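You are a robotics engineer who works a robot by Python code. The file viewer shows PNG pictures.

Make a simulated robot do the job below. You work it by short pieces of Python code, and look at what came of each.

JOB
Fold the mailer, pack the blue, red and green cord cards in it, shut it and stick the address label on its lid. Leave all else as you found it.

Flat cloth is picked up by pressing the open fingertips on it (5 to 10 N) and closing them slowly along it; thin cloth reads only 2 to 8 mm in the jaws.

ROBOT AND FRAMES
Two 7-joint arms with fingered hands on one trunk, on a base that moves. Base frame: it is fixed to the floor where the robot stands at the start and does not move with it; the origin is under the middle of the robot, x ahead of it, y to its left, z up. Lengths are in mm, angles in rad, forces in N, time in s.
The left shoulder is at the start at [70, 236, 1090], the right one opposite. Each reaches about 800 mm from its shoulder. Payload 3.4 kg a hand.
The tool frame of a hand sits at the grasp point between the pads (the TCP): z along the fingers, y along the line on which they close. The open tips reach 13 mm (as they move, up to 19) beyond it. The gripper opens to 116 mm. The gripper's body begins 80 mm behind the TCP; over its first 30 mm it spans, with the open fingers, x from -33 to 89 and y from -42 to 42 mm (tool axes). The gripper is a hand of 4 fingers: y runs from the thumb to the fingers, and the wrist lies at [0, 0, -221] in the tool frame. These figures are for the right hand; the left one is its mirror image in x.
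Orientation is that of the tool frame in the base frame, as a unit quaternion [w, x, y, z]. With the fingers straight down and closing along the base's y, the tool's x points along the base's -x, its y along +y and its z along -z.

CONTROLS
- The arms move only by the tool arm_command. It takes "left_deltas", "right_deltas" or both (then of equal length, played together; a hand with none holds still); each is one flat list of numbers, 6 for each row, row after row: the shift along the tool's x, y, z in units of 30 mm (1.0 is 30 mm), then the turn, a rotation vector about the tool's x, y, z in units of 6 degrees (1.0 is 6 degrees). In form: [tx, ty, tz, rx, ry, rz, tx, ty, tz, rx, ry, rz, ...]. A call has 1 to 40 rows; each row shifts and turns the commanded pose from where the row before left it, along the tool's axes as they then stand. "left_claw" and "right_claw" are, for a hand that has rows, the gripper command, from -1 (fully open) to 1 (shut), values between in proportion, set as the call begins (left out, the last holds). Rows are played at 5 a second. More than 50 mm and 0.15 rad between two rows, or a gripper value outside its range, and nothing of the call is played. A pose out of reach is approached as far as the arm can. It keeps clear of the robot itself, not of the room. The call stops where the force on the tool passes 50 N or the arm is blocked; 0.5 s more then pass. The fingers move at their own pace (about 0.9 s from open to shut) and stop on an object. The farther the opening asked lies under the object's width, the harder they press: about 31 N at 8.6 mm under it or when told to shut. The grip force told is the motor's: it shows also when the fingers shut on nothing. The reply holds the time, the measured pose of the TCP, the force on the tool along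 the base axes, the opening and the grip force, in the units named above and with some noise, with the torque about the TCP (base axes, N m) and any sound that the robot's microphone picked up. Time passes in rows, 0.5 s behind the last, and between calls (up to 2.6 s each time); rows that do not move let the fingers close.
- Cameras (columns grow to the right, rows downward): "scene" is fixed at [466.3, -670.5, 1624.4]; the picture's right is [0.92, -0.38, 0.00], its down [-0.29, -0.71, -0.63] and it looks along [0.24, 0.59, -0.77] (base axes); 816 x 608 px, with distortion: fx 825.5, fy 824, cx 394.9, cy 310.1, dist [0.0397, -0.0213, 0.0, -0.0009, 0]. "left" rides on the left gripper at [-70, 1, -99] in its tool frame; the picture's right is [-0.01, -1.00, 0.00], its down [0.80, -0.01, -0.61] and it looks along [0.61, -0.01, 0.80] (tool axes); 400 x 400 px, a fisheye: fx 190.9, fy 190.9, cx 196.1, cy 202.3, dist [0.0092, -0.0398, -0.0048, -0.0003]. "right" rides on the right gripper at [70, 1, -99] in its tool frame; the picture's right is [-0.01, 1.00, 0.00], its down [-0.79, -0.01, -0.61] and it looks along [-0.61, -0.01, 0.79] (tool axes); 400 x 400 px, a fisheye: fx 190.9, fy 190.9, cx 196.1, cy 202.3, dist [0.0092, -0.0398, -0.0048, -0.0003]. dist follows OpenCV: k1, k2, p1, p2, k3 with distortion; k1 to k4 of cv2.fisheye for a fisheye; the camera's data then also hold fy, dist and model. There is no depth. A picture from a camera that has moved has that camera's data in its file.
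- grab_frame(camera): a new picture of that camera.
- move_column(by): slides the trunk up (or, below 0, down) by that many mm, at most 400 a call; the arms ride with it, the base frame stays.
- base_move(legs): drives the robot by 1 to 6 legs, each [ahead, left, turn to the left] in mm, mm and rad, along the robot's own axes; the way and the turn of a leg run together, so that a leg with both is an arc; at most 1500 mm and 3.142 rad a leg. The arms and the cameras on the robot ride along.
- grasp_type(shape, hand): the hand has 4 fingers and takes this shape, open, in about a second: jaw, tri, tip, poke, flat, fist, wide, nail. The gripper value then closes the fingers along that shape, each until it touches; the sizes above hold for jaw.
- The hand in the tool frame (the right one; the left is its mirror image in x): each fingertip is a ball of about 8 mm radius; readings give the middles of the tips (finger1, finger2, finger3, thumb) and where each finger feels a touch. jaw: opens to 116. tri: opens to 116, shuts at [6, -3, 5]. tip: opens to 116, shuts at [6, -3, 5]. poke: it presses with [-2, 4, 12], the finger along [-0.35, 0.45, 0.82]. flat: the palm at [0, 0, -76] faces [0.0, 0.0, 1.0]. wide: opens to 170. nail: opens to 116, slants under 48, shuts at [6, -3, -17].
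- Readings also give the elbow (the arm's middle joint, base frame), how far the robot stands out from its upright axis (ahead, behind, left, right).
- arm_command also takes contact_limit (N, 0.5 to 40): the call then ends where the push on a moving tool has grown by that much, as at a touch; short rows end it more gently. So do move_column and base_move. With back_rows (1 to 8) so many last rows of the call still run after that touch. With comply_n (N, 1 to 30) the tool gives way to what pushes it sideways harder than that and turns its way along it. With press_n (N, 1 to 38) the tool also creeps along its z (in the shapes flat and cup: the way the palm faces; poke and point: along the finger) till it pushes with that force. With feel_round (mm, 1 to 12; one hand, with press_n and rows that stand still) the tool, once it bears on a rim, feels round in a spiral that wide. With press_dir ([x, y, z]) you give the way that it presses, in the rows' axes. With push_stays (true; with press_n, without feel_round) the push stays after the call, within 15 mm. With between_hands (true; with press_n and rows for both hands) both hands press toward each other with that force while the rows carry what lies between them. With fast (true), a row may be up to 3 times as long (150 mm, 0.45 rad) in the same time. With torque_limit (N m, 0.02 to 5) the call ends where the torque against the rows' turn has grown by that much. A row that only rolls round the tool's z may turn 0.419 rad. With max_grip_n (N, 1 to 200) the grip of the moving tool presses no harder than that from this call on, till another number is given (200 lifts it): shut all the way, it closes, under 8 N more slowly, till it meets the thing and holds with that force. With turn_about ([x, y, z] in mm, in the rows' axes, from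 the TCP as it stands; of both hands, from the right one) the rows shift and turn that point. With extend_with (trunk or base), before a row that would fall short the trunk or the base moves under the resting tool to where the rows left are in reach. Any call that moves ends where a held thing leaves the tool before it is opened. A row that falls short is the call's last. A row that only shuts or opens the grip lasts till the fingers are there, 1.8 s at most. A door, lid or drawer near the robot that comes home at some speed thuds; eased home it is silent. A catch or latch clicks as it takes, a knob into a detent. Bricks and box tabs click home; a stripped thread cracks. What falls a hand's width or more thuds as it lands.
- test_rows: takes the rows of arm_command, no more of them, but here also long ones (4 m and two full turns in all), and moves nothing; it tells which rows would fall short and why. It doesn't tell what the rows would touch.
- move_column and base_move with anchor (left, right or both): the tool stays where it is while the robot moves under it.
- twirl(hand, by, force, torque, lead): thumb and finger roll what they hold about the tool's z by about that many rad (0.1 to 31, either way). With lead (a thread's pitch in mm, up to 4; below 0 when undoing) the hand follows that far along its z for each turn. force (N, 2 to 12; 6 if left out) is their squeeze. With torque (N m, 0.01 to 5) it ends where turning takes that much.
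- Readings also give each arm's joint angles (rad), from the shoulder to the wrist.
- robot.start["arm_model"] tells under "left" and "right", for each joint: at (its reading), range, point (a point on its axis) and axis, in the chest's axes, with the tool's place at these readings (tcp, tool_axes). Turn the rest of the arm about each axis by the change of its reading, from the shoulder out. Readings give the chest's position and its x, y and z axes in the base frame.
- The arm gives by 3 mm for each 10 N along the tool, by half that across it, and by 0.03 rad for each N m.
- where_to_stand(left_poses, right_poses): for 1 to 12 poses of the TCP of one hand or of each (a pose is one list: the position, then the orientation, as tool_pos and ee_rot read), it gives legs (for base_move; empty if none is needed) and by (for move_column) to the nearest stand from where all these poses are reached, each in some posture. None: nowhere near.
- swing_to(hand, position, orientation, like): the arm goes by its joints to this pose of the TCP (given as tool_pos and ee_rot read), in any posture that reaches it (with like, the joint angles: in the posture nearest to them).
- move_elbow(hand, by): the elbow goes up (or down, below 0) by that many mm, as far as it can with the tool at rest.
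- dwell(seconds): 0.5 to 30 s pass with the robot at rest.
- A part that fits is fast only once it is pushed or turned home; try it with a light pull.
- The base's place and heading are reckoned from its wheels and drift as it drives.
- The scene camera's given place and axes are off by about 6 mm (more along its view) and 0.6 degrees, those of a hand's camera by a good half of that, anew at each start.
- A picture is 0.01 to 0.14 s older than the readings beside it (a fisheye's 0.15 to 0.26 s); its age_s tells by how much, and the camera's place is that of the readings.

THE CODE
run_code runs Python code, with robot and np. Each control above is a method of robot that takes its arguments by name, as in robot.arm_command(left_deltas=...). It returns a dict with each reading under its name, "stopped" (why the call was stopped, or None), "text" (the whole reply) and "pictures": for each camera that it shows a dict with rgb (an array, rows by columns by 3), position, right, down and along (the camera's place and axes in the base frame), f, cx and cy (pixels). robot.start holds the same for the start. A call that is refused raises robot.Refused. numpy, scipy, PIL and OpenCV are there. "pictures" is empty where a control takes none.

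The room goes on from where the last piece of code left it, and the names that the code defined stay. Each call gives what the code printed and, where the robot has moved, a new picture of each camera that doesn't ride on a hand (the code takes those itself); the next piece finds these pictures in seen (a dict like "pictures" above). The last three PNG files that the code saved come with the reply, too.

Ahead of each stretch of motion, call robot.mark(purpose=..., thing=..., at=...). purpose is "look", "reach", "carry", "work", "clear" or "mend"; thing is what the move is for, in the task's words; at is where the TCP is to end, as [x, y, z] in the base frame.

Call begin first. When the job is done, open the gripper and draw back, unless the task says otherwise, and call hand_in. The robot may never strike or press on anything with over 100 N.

Request:
begin()

```text
The code runs in /workdir/runs/start0.
time_s: 0.0
left_tool_pos: [410.9, 1.5, 985.7]
left_ee_rot: [-0.001, 0.0, 1.0, 0.001]
left_wrist_force: [-0.3, -0.3, 0.1]
left_torque: [0.01, -0.01, 0.01]
left_width: 115.9
left_finger_force: 0.1
left_shape: jaw
left_fingertips: [[-19.0, 65.8, 5.1], [19.4, 66.0, 4.4], [19.2, -66.3, 5.2], [-18.9, -65.8, 4.9]]
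left_joint angles: [1.581, 0.26, -1.22, 1.682, -1.522, 1.92, -0.138]
left_elbow: [342.0, 281.3, 1100.1]
right_tool_pos: [390.1, -444.4, 990.7]
right_ee_rot: [-0.001, -0.001, 1.0, 0.0]
right_wrist_force: [-0.3, -0.4, 0.1]
right_torque: [0.0, -0.01, -0.01]
right_width: 116.1
right_finger_force: 0.1
right_shape: jaw
right_fingertips: [[19.4, 66.2, 5.3], [-19.5, 65.8, 4.9], [-19.0, -66.4, 4.7], [19.0, -65.0, 5.5]]
right_joint angles: [0.934, 1.464, -0.501, 1.824, 1.618, -2.007, -1.237]
right_elbow: [117.3, -506.4, 1084.6]
trunk travel left (down, up): [-596.0, 344.0]
robot x, y, heading: [-0.9, 1.1, 0.003]
stands out: [507.0, 263.0, 343.0, 570.0]
chest position: [2.9, -1.9, 1090.1]
chest axes: [[1.0, 0.0, -0.0024], [0.0, 1.0, 0.0015], [0.0024, -0.0015, 1.0]]
at 0 s; pictures: scene
```

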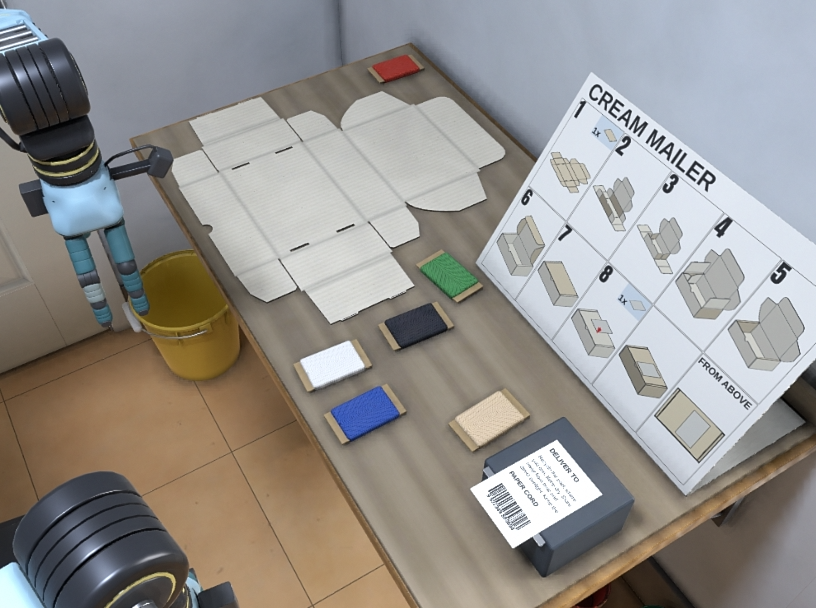

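```python
import numpy as np, cv2, json
from PIL import Image
print(robot.start.keys())
print(robot.start['text'])
print(robot.start['arm_model'])
fr=[robot.grab_frame(camera='scene') for i in range(6)]
print(fr[0].keys())
p=fr[0]['pictures']['scene']
print({k:v for k,v in p.items() if k!='rgb'})
avg=np.mean([f['pictures']['scene']['rgb'].astype(float) for f in fr],axis=0)
S0=avg.astype(np.uint8)
Image.fromarray(S0).save('s0.png')
def crop(img,x0,y0,x1,y1,s,name):
    c=cv2.resize(img[y0:y1,x0:x1],None,fx=s,fy=s,interpolation=cv2.INTER_CUBIC)
    Image.fromarray(c).save(name)
crop(S0,470,60,816,500,3,'sheet.png')
crop(S0,150,60,530,340,3.5,'blank.png')
l=robot.grab_frame(camera='left')['pictures']['left']; r=robot.grab_frame(camera='right')['pictures']['right']
Image.fromarray(cv2.resize(np.hstack([l['rgb'],r['rgb']]),None,fx=2,fy=2,interpolation=cv2.INTER_CUBIC)).save('hands.png')
print({k:v for k,v in l.items() if k!='rgb'})
print({k:v for k,v in r.items() if k!='rgb'})
```

```text
dict_keys(['stopped', 'text', 'time_s', 'left_tool_pos', 'left_ee_rot', 'left_wrist_force', 'left_torque', 'left_width', 'left_finger_force', 'left_shape', 'left_fingertips', 'left_joint angles', 'left_elbow', 'right_tool_pos', 'right_ee_rot', 'right_wrist_force', 'right_torque', 'right_width', 'right_finger_force', 'right_shape', 'right_fingertips', 'right_joint angles', 'right_elbow', 'trunk travel left (down, up)', 'robot x, y, heading', 'stands out', 'chest position', 'chest axes', 'pictures', 'arm_model'])
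time_s: 0.0
left_tool_pos: [410.9, 1.5, 985.7]
left_ee_rot: [-0.001, 0.0, 1.0, 0.001]
left_wrist_force: [-0.3, -0.3, 0.1]
left_torque: [0.01, -0.01, 0.01]
left_width: 115.9
left_finger_force: 0.1
left_shape: jaw
left_fingertips: [[-19.0, 65.8, 5.1], [19.4, 66.0, 4.4], [19.2, -66.3, 5.2], [-18.9, -65.8, 4.9]]
left_joint angles: [1.581, 0.26, -1.22, 1.682, -1.522, 1.92, -0.138]
left_elbow: [342.0, 281.3, 1100.1]
right_tool_pos: [390.1, -444.4, 990.7]
right_ee_rot: [-0.001, -0.001, 1.0, 0.0]
right_wrist_force: [-0.3, -0.4, 0.1]
right_torque: [0.0, -0.01, -0.01]
right_width: 116.1
right_finger_force: 0.1
right_shape: jaw
right_fingertips: [[19.4, 66.2, 5.3], [-19.5, 65.8, 4.9], [-19.0, -66.4, 4.7], [19.0, -65.0, 5.5]]
right_joint angles: [0.934, 1.464, -0.501, 1.824, 1.618, -2.007, -1.237]
right_elbow: [117.3, -506.4, 1084.6]
trunk travel left (down, up): [-596.0, 344.0]
robot x, y, heading: [-0.9, 1.1, 0.003]
stands out: [507.0, 263.0, 343.0, 570.0]
chest position: [2.9, -1.9, 1090.1]
chest axes: [[1.0, 0.0, -0.0024], [0.0, 1.0, 0.0015], [0.0024, -0.0015, 1.0]]
{'left': {'at': [1.58057, 0.2604, -1.22033, 1.68232, -1.52123, 1.91951, -0.13858], 'range': [[-1.15192, 2.96706], [-0.40143, 2.56563], [-2.56563, 2.56563], [0.03491, 2.51327], [-2.86234, 2.86234], [-2.00713, 2.00713], [-3.00197, 3.00197]], 'point': [[67.3, 170.9, 0.0], [67.3, 237.8, -0.1], [146.6, 258.9, 0.8], [338.4, 282.2, 13.0], [379.2, 196.3, 47.9], [405.7, 4.3, 118.9], [405.9, 4.2, 63.9]], 'axis': [[0.0, -1.0, 0.0015], [-0.0123, 0.0015, 0.9999], [-0.9662, -0.2574, -0.0114], [0.0999, -0.3332, -0.9375], [-0.1285, 0.93, -0.3443], [0.9904, 0.1381, 0.0035], [-0.0039, 0.0022, 1.0]], 'slides': [False, False, False, False, False, False, False], 'tcp': [406.5, 3.9, -102.5], 'tool_axes': [[-1.0, 0.0001, -0.0039], [0.0001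, 1.0, -0.0022], [0.0039, -0.0022, -1.0]]}, 'right': {'at': [0.93393, 1.46451, -0.50039, 1.82335, 1.61809, -2.00783, -1.23726], 'range': [[-1.15192, 2.96706], [-0.40143, 2.56563], [-2.56563, 2.56563], [0.03491, 2.51327], [-2.86234, 2.86234], [-2.00713, 2.00713], [-3.00197, 3.00197]], 'point': [[67.3, -167.5, 0.5], [67.3, -234.4, 0.6], [74.4, -316.0, -4.4], [116.6, -504.9, -4.0], [208.5, -503.2, 38.7], [384.8, -441.6, 126.5], [385.0, -441.7, 71.5]], 'axis': [[0.0, -1.0, 0.0015], [-0.5927, -0.0012, -0.8054], [0.0855, -0.9945, -0.0614], [-0.4183, -0.0917, 0.9037], [0.8542, 0.2984, 0.4257], [0.3281, -0.9446, 0.0037], [0.0037, -0.0027, -1.0]], 'slides': [False, False, False, False, False, False, False], 'tcp': [385.6, -442.2, -94.9], 'tool_axes': [[-1.0, -0.0009, -0.0037], [-0.0009, 1.0, -0.0027], [0.0037, -0.0027, -1.0]]}}
dict_keys(['stopped', 'text', 'taken', 'pictures'])
{'position': array([ 466.3, -670.5, 1624.4]), 'right': array([ 0.9247, -0.3808,  0.    ]), 'down': array([-0.2944, -0.7148, -0.6343]), 'along': array([ 0.2415,  0.5865, -0.7731]), 'f': 825.5, 'cx': 394.9, 'cy': 310.1, 'fy': 824.0, 'dist': array([ 0.0397, -0.0213,  0.    , -0.0009,  0.    ]), 'model': 'radial', 'age_s': 0.105}
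{'position': array([4.810e+02, 8.000e-01, 1.085e+03]), 'right': array([ 9.3e-03, -1.0e+00, -8.0e-04]), 'down': array([-0.7935, -0.0079,  0.6085]), 'along': array([-0.6085, -0.005 , -0.7936]), 'f': 190.9, 'cx': 196.1, 'cy': 202.3, 'fy': 190.9, 'dist': array([ 0.0092, -0.0398, -0.0048, -0.0003]), 'model': 'fisheye', 'age_s': 0.212}
{'position': array([ 320.7, -443.8, 1091.2]), 'right': array([8.6e-03, 1.0e+00, 4.0e-04]), 'down': array([ 0.7952, -0.0071,  0.6063]), 'along': array([ 0.6062, -0.0049, -0.7953]), 'f': 190.9, 'cx': 196.1, 'cy': 202.3, 'fy': 190.9, 'dist': array([ 0.0092, -0.0398, -0.0048, -0.0003]), 'model': 'fisheye', 'age_s': 0.22}
at 0 s; pictures: sheet.png, blank.png, hands.png
```

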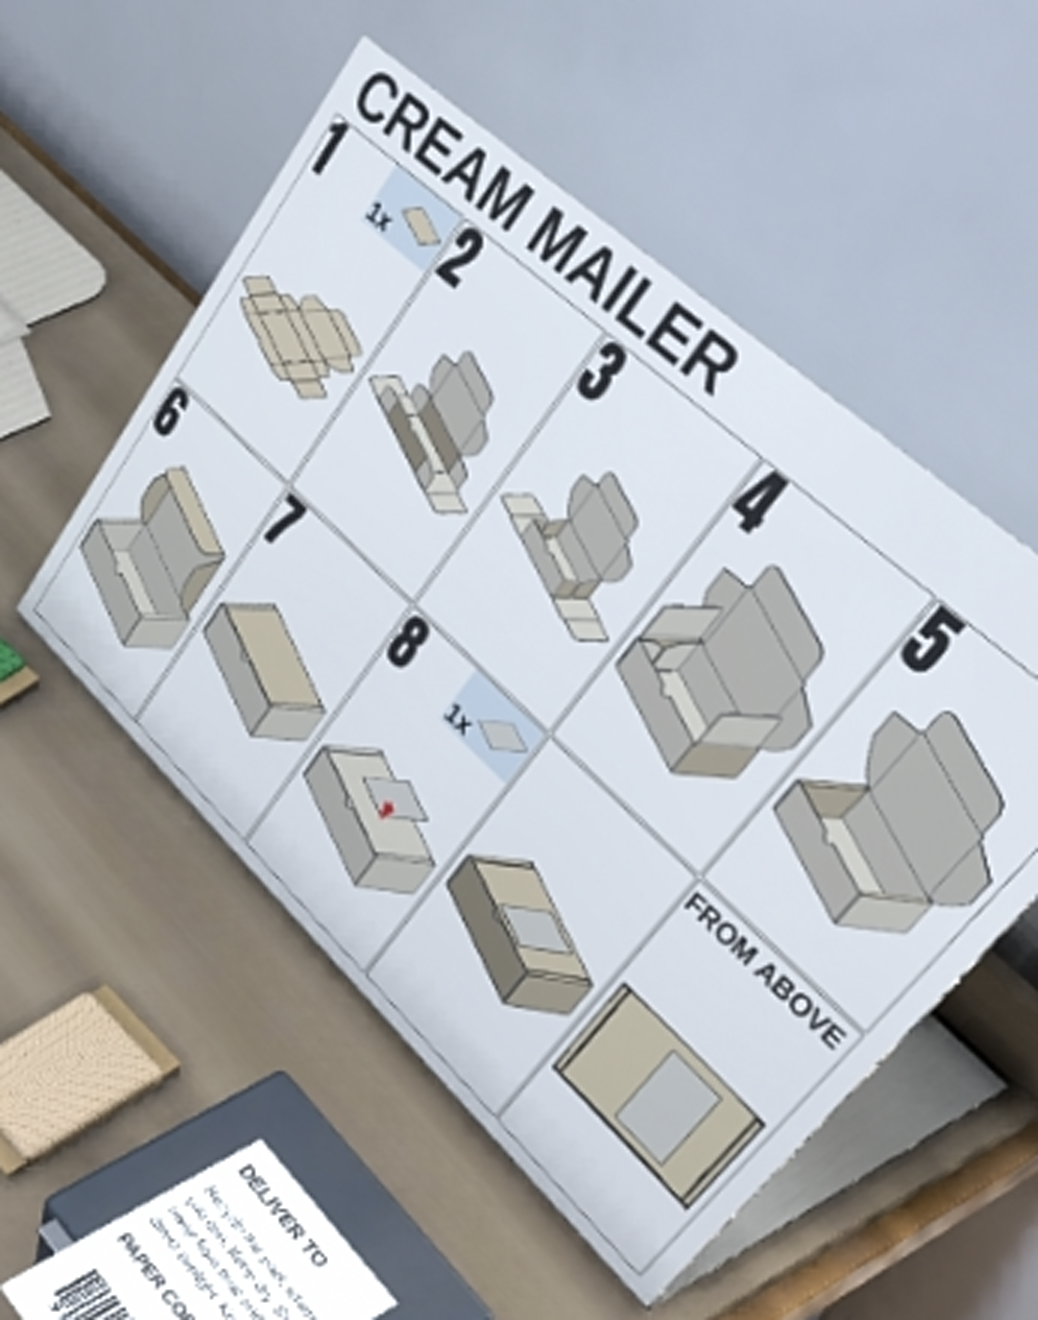

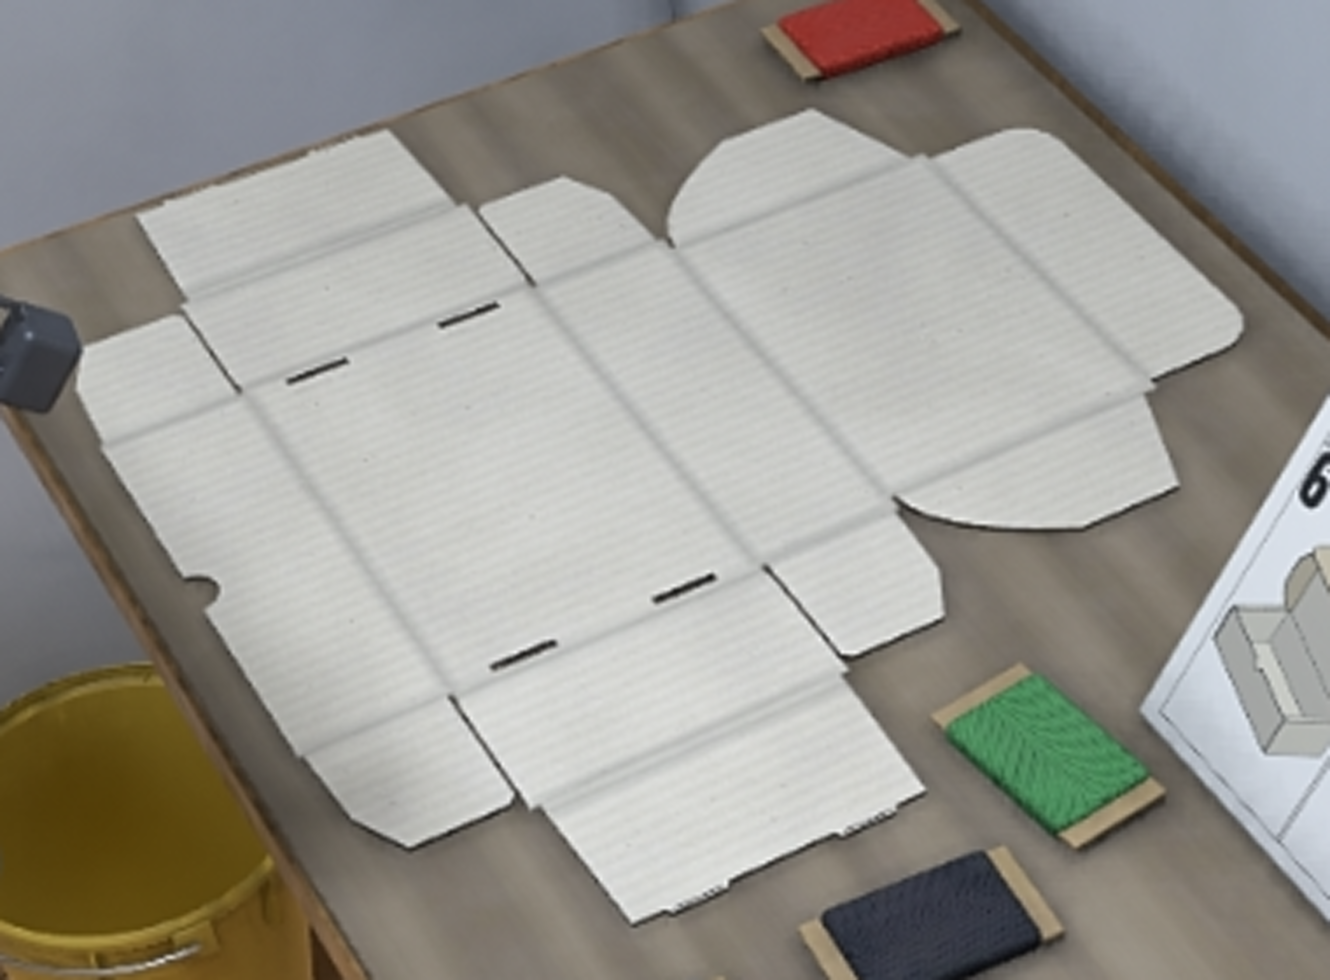

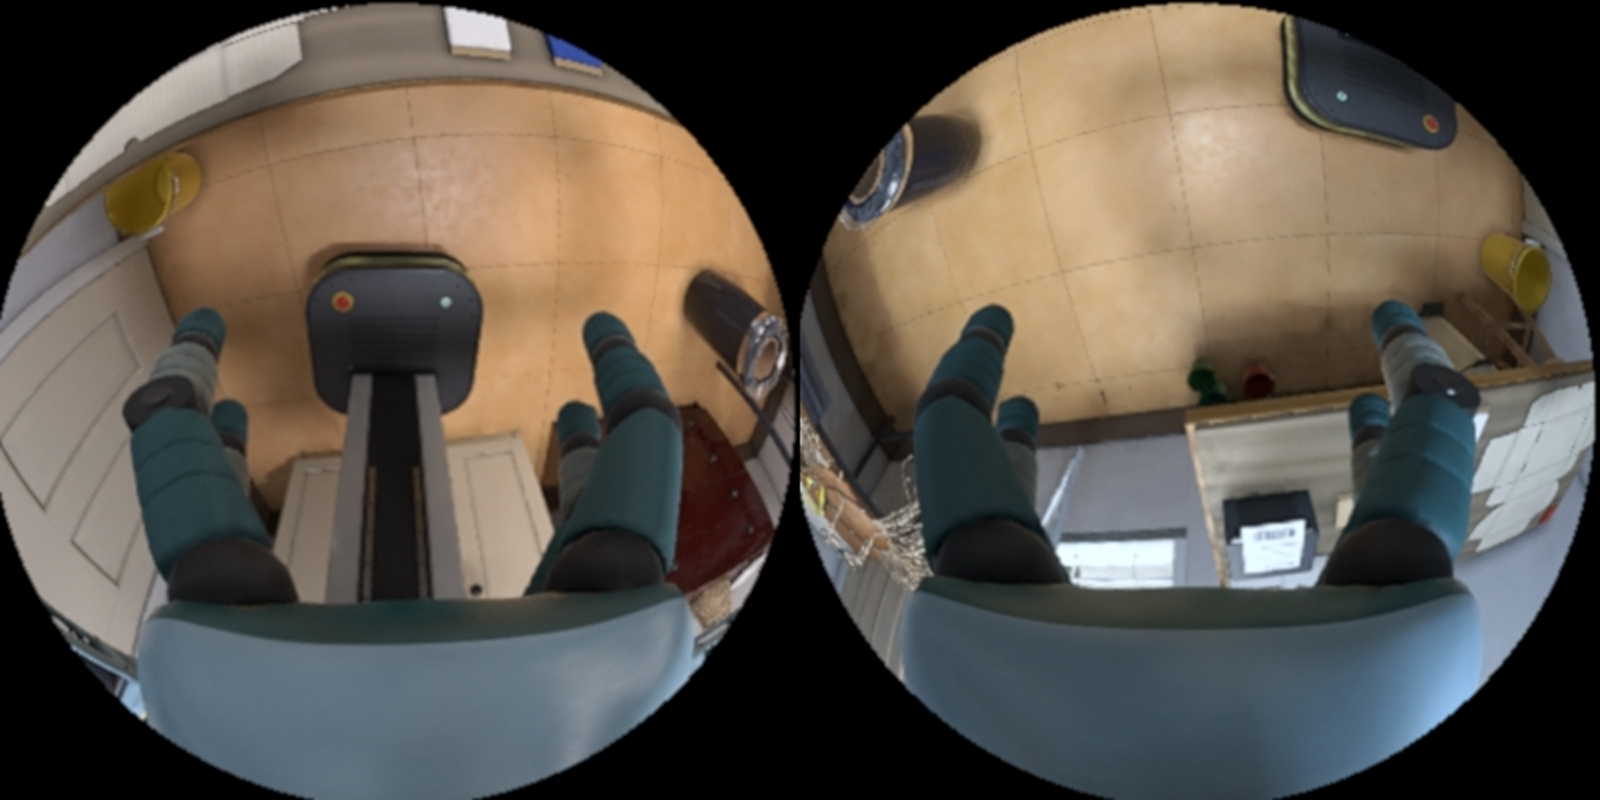

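```python
from scipy.spatial.transform import Rotation as Rot
def camR(c): 
    M=np.array([c['right'],c['down'],c['along']],float)
    u,s,vt=np.linalg.svd(M); return u@vt
def camK(c): return np.array([[c['f'],0,c['cx']],[0,c['fy'],c['cy']],[0,0,1.]])
def proj(c,P):
    P=np.atleast_2d(np.array(P,float)); X=(P-c['position'])@camR(c).T
    if c['model']=='fisheye':
        r=np.hypot(X[:,0],X[:,1])+1e-12; th=np.arctan2(r,X[:,2]); k=c['dist']
        td=th*(1+k[0]*th**2+k[1]*th**4+k[2]*th**6+k[3]*th**8)
        return np.c_[c['f']*td*X[:,0]/r+c['cx'],c['fy']*td*X[:,1]/r+c['cy']]
    x=X[:,0]/X[:,2]; y=X[:,1]/X[:,2]; k=c['dist']; r2=x*x+y*y
    d=1+k[0]*r2+k[1]*r2**2+k[4]*r2**3
    xd=x*d+2*k[2]*x*y+k[3]*(r2+2*x*x); yd=y*d+k[2]*(r2+2*y*y)+2*k[3]*x*y
    return np.c_[c['f']*xd+c['cx'],c['fy']*yd+c['cy']]
def ray(c,uv):
    uv=np.array(uv,float)
    if c['model']=='fisheye':
        x=(uv[0]-c['cx'])/c['f']; y=(uv[1]-c['cy'])/c['fy']; td=np.hypot(x,y)+1e-12; k=c['dist']
        ths=np.linspace(0,1.45,3000); tds=ths*(1+k[0]*ths**2+k[1]*ths**4+k[2]*ths**6+k[3]*ths**8)
        m=np.argmax(tds); th=np.interp(td,tds[:m+1],ths[:m+1])
        d=np.array([np.sin(th)*x/td,np.sin(th)*y/td,np.cos(th)])
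    else:
        q=cv2.undistortPoints(uv.reshape(1,1,2),camK(c),np.array(c['dist']))[0,0]; d=np.array([q[0],q[1],1.]); d/=np.linalg.norm(d)
    return camR(c).T@d
def onz(c,uv,z):
    d=ray(c,uv); return c['position']+d*(z-c['position'][2])/d[2]
def tri(obs):
    A=np.zeros((3,3)); b=np.zeros(3)
    for c,uv in obs:
        d=ray(c,uv); M=np.eye(3)-np.outer(d,d); A+=M; b+=M@c['position']
    P=np.linalg.solve(A,b)
    return P,[float(np.linalg.norm(np.cross(P-c['position'],ray(c,uv)))) for c,uv in obs]
def grab(cam,n=4):
    fs=[robot.grab_frame(camera=cam)['pictures'][cam] for i in range(n)]
    c=dict(fs[-1]); c['rgb']=np.mean([f['rgb'].astype(float) for f in fs],axis=0).round().astype(np.uint8)
    for k in ['position','right','down','along']: c[k]=np.mean([f[k] for f in fs],axis=0)
    return c
def gcrop(img,x0,y0,x1,y1,s,name=None,step=10,pts=None,lines=None):
    c=cv2.resize(np.ascontiguousarray(img[y0:y1,x0:x1]),None,fx=s,fy=s,interpolation=cv2.INTER_CUBIC)
    T=lambda u,v:(int(round((u-x0+.5)*s-.5)),int(round((v-y0+.5)*s-.5)))
    if step:
      for x in range((x0//step+1)*step,x1,step):
        X=T(x,0)[0]; cv2.line(c,(X,0),(X,8),(255,255,0),1)
        if x%(2*step)==0: cv2.putText(c,str(x),(X-12,20),0,0.4,(255,0,0),1)
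      for y in range((y0//step+1)*step,y1,step):
        Y=T(0,y)[1]; cv2.line(c,(0,Y),(8,Y),(255,255,0),1)
        if y%(2*step)==0: cv2.putText(c,str(y),(10,Y+4),0,0.4,(255,0,0),1)
    if pts is not None:
        for u,v in pts: cv2.drawMarker(c,T(u,v),(255,0,255),cv2.MARKER_CROSS,9,1)
    if lines is not None:
        for L in lines:
            for a,b in zip(L[:-1],L[1:]): cv2.line(c,T(*a),T(*b),(255,0,255),1,cv2.LINE_AA)
    if name: Image.fromarray(c).save(name)
    return c
SC=grab('scene',8); L0=grab('left',6); R0=grab('right',6)
gcrop(L0['rgb'],40,0,340,110,5,'a.png')
gcrop(R0['rgb'],180,160,400,310,6,'b.png')
gcrop(SC['rgb'],230,270,650,590,3.5,'c.png')
```

```text
at 0 s; pictures: a.png, b.png, c.png
```

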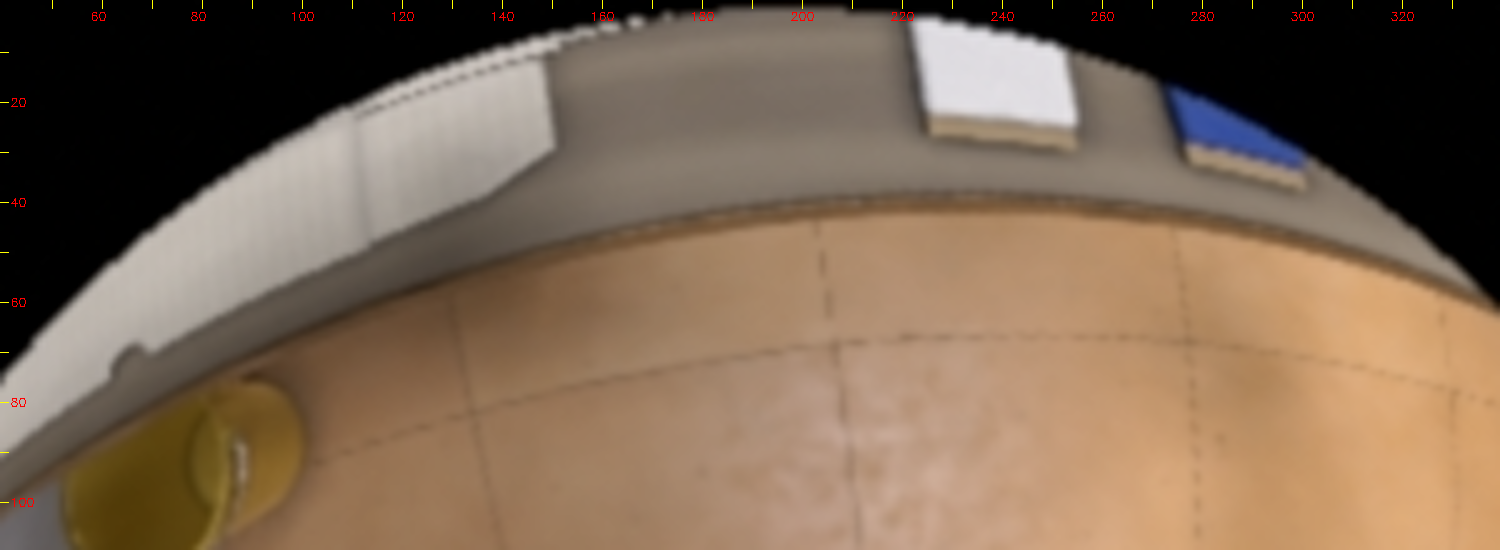

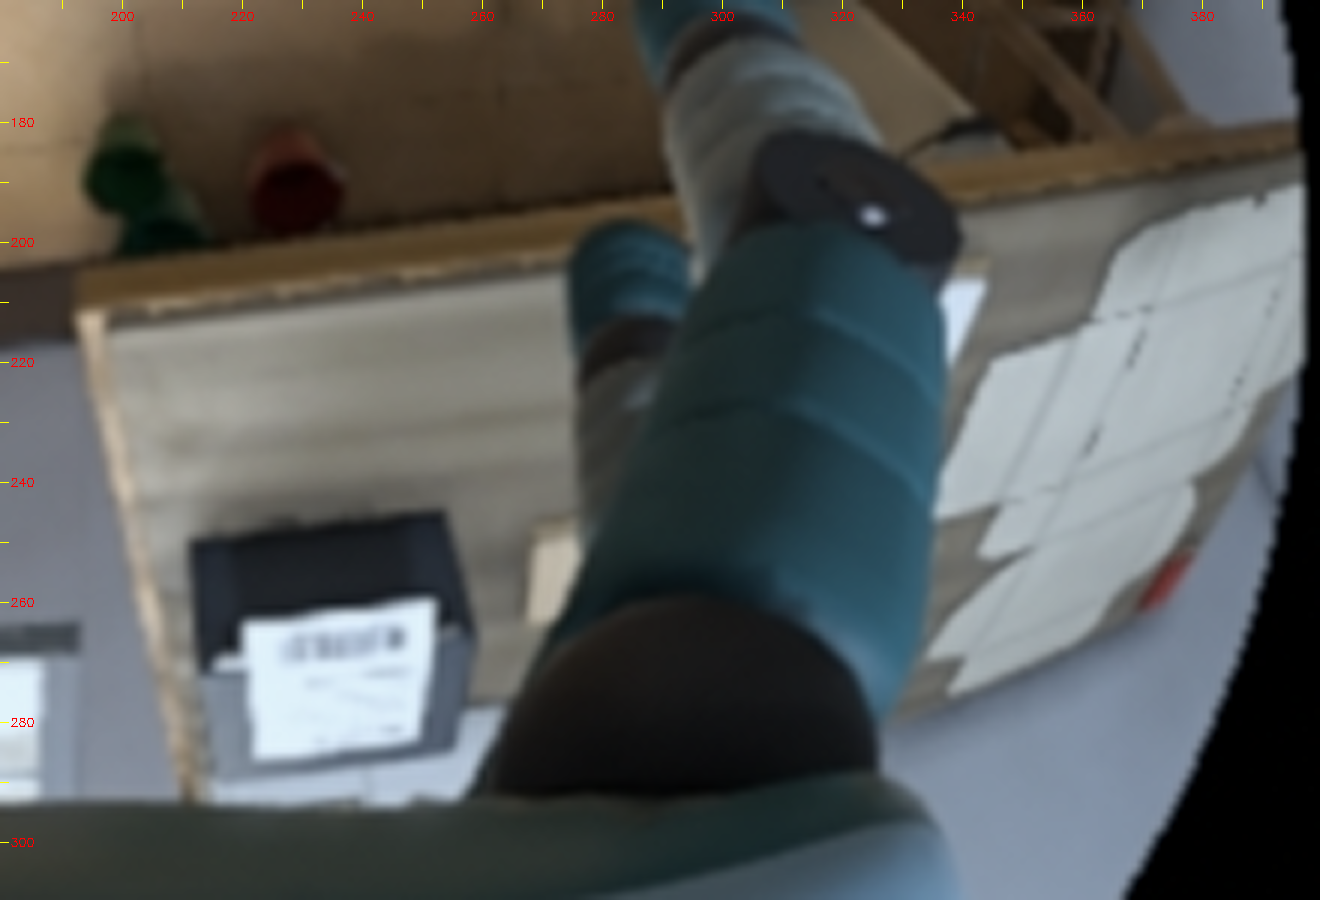

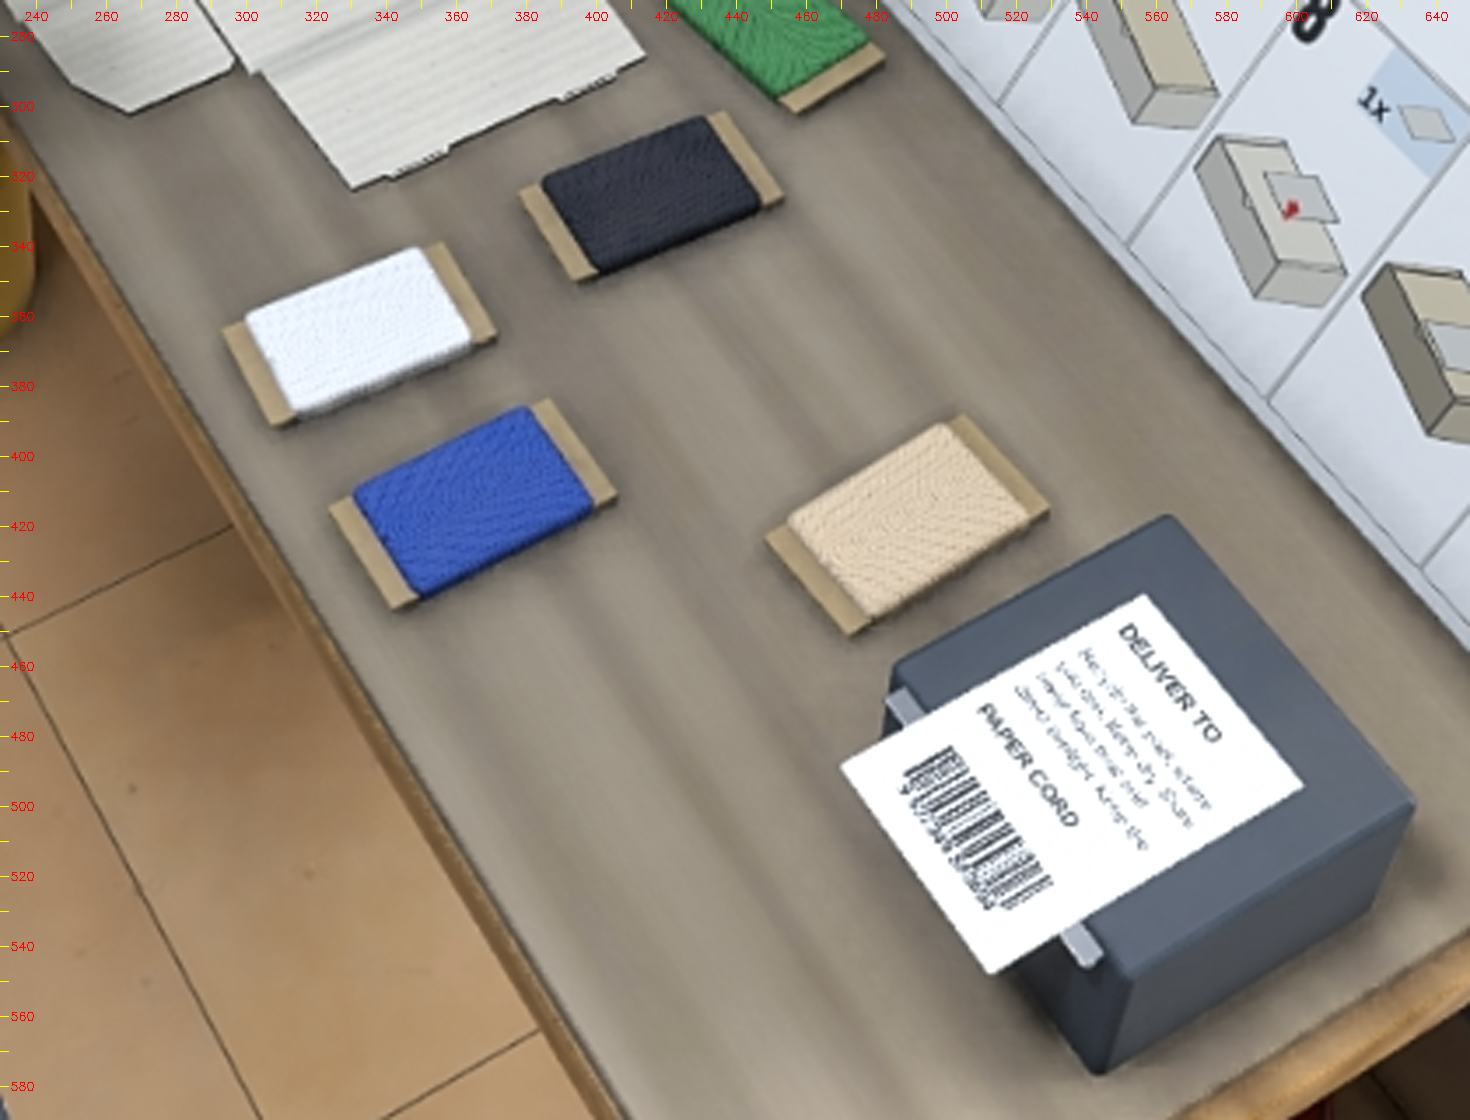

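```python
def cs(x,y,x0,y0,s): return ((x+.5)/s-.5+x0,(y+.5)/s-.5+y0)
A=lambda x,y:cs(x,y,40,0,5); B=lambda x,y:cs(x,y,180,160,6); C=lambda x,y:cs(x,y,230,270,3.5); D=lambda x,y:cs(x,y,150,60,3.5)
for n,obs in dict(
 ear1=[(SC,C(130,112)),(L0,A(556,149)),(R0,B(1115,250))],
 ear2=[(SC,C(72,86)),(L0,A(488,194))],
 notch=[(SC,D(217,588)),(L0,A(135,345))],
 w1=[(SC,C(222,330)),(L0,A(929,137))],
 w2=[(SC,C(277,427)),(L0,A(1077,151))],
 b1=[(SC,C(329,511)),(L0,A(1187,164))],
 b2=[(SC,C(395,609)),(L0,A(1305,190))],
 in1=[(SC,C(353,189)),(R0,B(990,360))],
 lab1=[(SC,C(839,767)),(R0,B(438,598))],
 lab2=[(SC,C(992,975)),(R0,B(241,621))],
 lab3=[(SC,C(1304,785)),(R0,B(253,760))],
 lab4=[(SC,C(1144,594)),(R0,B(419,741))],
 pr=[(SC,C(1100,1075)),(R0,B(190,543))],
 ).items():
    P,e=tri(obs); print(n,P.round(1),np.round(e,1))
```

```text
ear1 [577.1  73.9 760.1] [7.4 2.1 8.1]
ear2 [566.4 100.8 745.3] [1.6 1.6]
notch [551.  269.  726.6] [1.1 1.1]
w1 [582.2 -44.9 756.2] [0.3 0.3]
w2 [586.5 -94.3 757.3] [0.2 0.2]
b1 [ 592.8 -134.7  757.6] [0.5 0.5]
b2 [ 600.1 -182.3  760.7] [0.4 0.4]
in1 [644.2   2.6 761.5] [7.1 7.1]
lab1 [ 695.3 -315.7  826.8] [6. 6.]
lab2 [ 708.8 -393.2  824.6] [4. 4.]
lab3 [ 820.7 -378.1  831.5] [3.9 3.9]
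lab4 [ 808.1 -300.9  832.9] [5.9 5.9]
pr [ 746.7 -409.   752.6] [4.7 4.7]
at 0 s; pictures: none, as the robot has not moved
```

```python
def topview(c,z,xr,yr,s,name=None,grid=50):
    # image: up = +x, right = -y
    xs=np.arange(xr[1],xr[0],-1/s); ys=np.arange(yr[1],yr[0],-1/s)
    X,Y=np.meshgrid(xs,ys,indexing='ij'); P=np.c_[X.ravel(),Y.ravel(),np.full(X.size,z)]
    uv=proj(c,P).astype(np.float32).reshape(X.shape+(2,))
    im=cv2.remap(c['rgb'],uv[...,0],uv[...,1],cv2.INTER_CUBIC)
    if grid:
      for x in range(int(np.ceil(xr[0]/grid))*grid,int(xr[1]),grid):
        r=int(round((xr[1]-x)*s)); cv2.line(im,(0,r),(12,r),(255,0,0),1); cv2.putText(im,str(x),(14,r+4),0,0.45,(255,0,0),1)
        for y in range(int(np.ceil(yr[0]/grid))*grid,int(yr[1]),grid):
            cv2.drawMarker(im,(int(round((yr[1]-y)*s)),r),(255,0,0),cv2.MARKER_CROSS,5,1)
      for y in range(int(np.ceil(yr[0]/grid))*grid,int(yr[1]),grid):
        q=int(round((yr[1]-y)*s)); cv2.line(im,(q,0),(q,12),(255,0,0),1); cv2.putText(im,str(y),(q-14,26),0,0.45,(255,0,0),1)
    if name: Image.fromarray(im).save(name)
    return im
topview(SC,755,(480,1180),(-520,620),1.3,'a.png')
topview(SC,755,(500,1120),(-40,580),2,'b.png')
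```

```text
at 0 s; pictures: a.png, b.png
```

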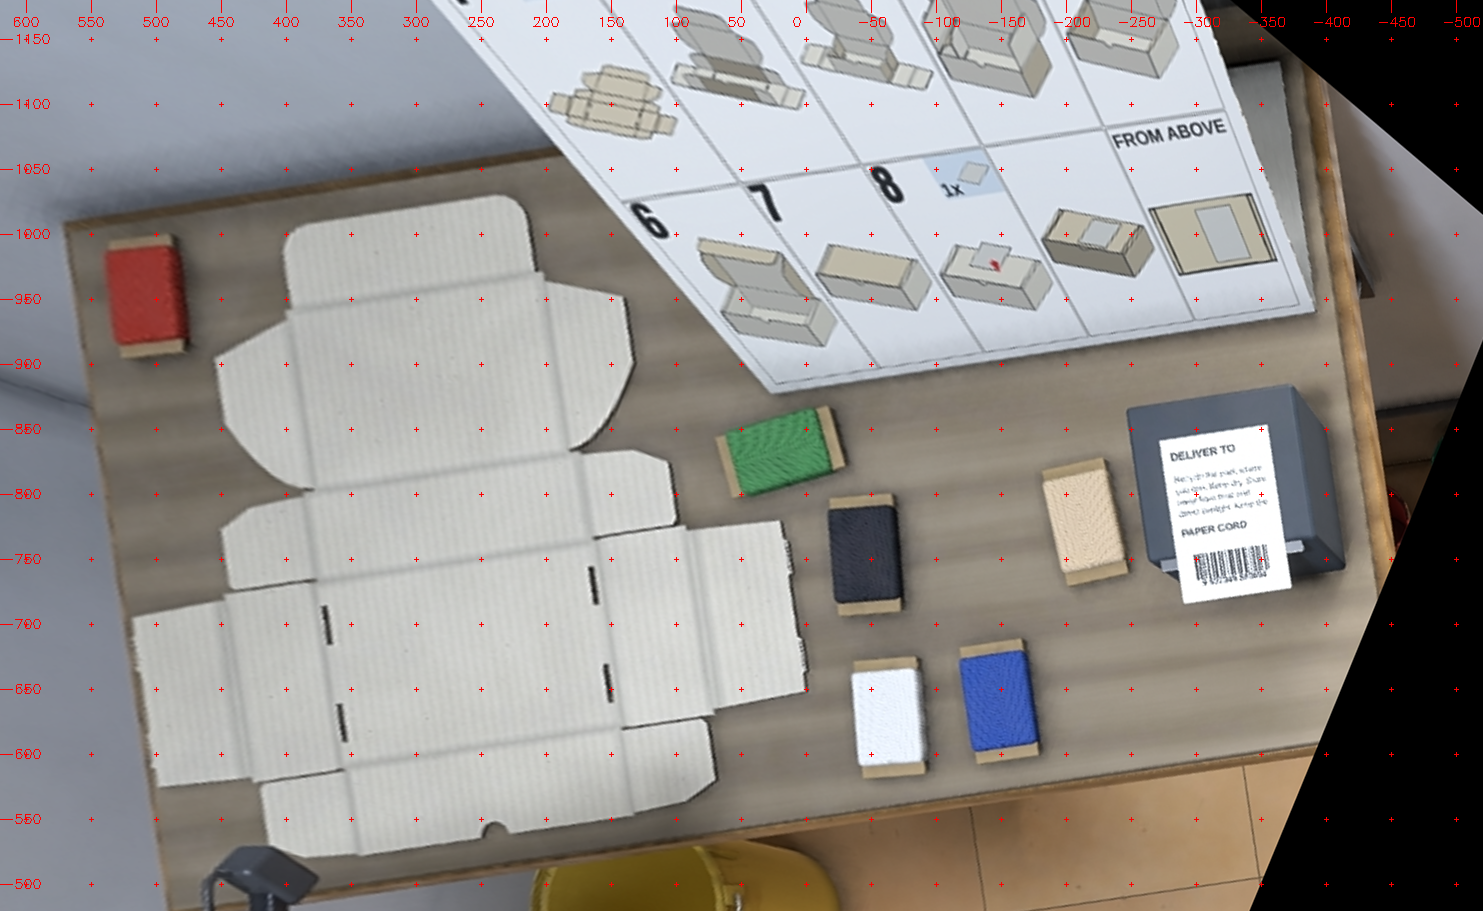

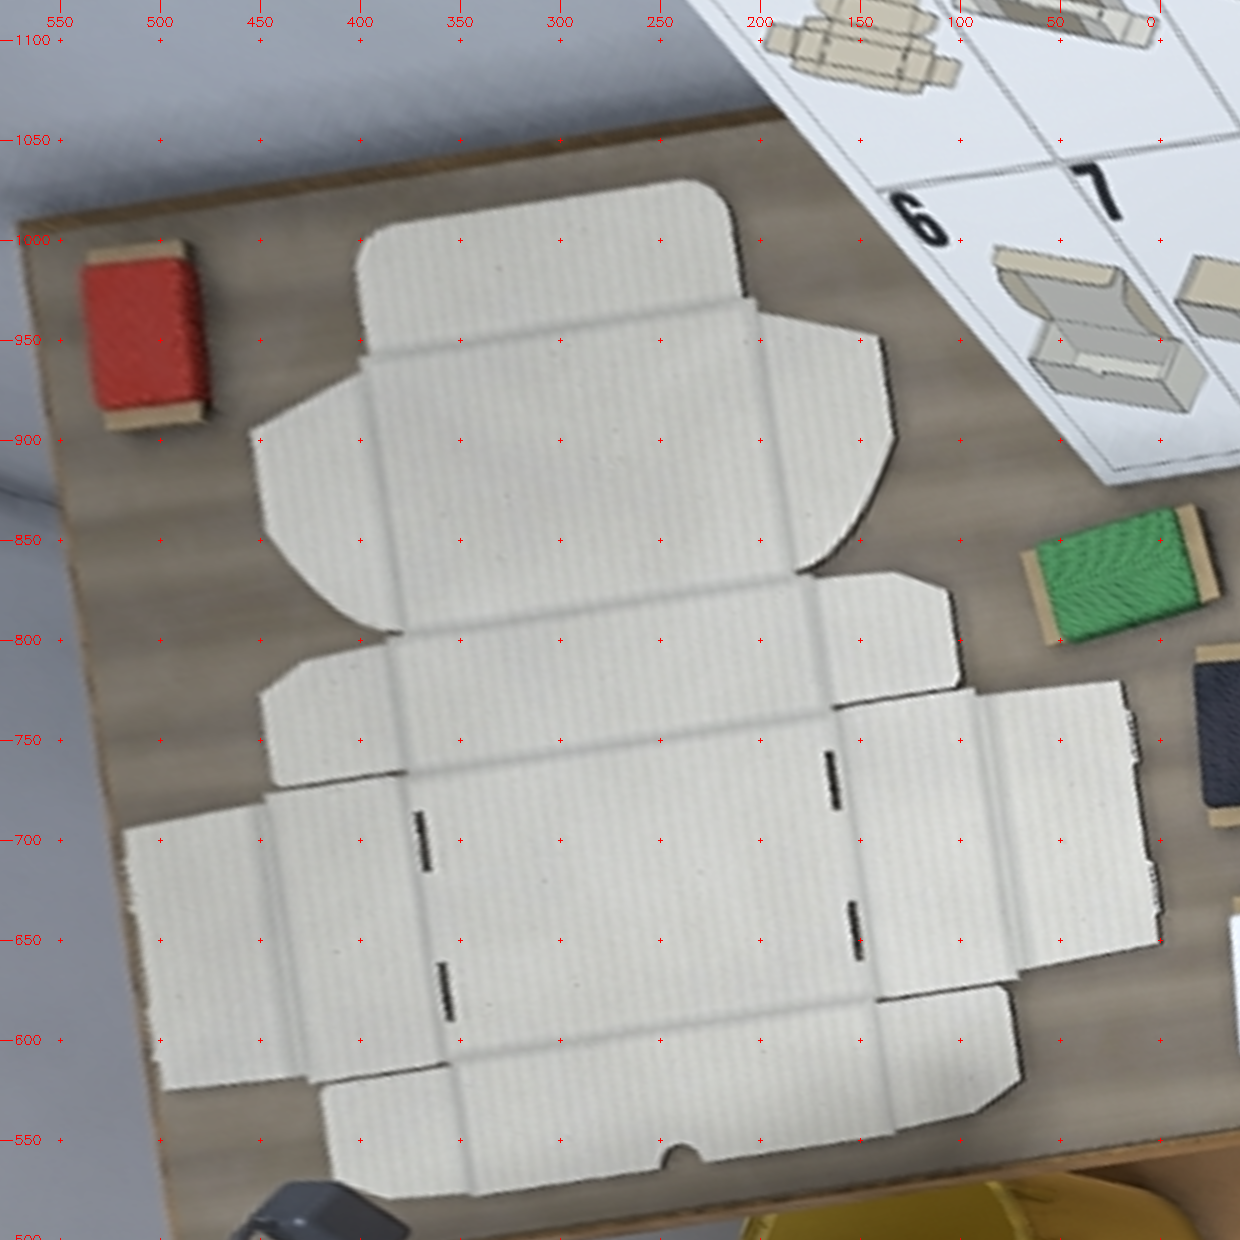

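```python
SC=grab('scene',16)
E=lambda x,y:cs(x,y,470,60,3)
# sheet grid corners: step1 top-left, step 6 bottom-left, FROM ABOVE bottom-right, step5 top-left
src=np.float32([E(338,115),E(36,611),E(640,1276),E(935,598)])
W=330;H=420
dst=np.float32([[0,0],[0,2*H],[5*W,2*H],[4*W,0]])+20
M=cv2.getPerspectiveTransform(src,dst)
sh=cv2.warpPerspective(SC['rgb'],M,(5*W+40,2*H+40),flags=cv2.INTER_CUBIC)
Image.fromarray(sh).save('a.png')
gcrop(SC['rgb'],575,160,816,390,6,'b.png',step=0)
gcrop(SC['rgb'],485,200,740,480,5,'c.png',step=0)
```

```text
at 0 s; pictures: a.png, b.png, c.png
```

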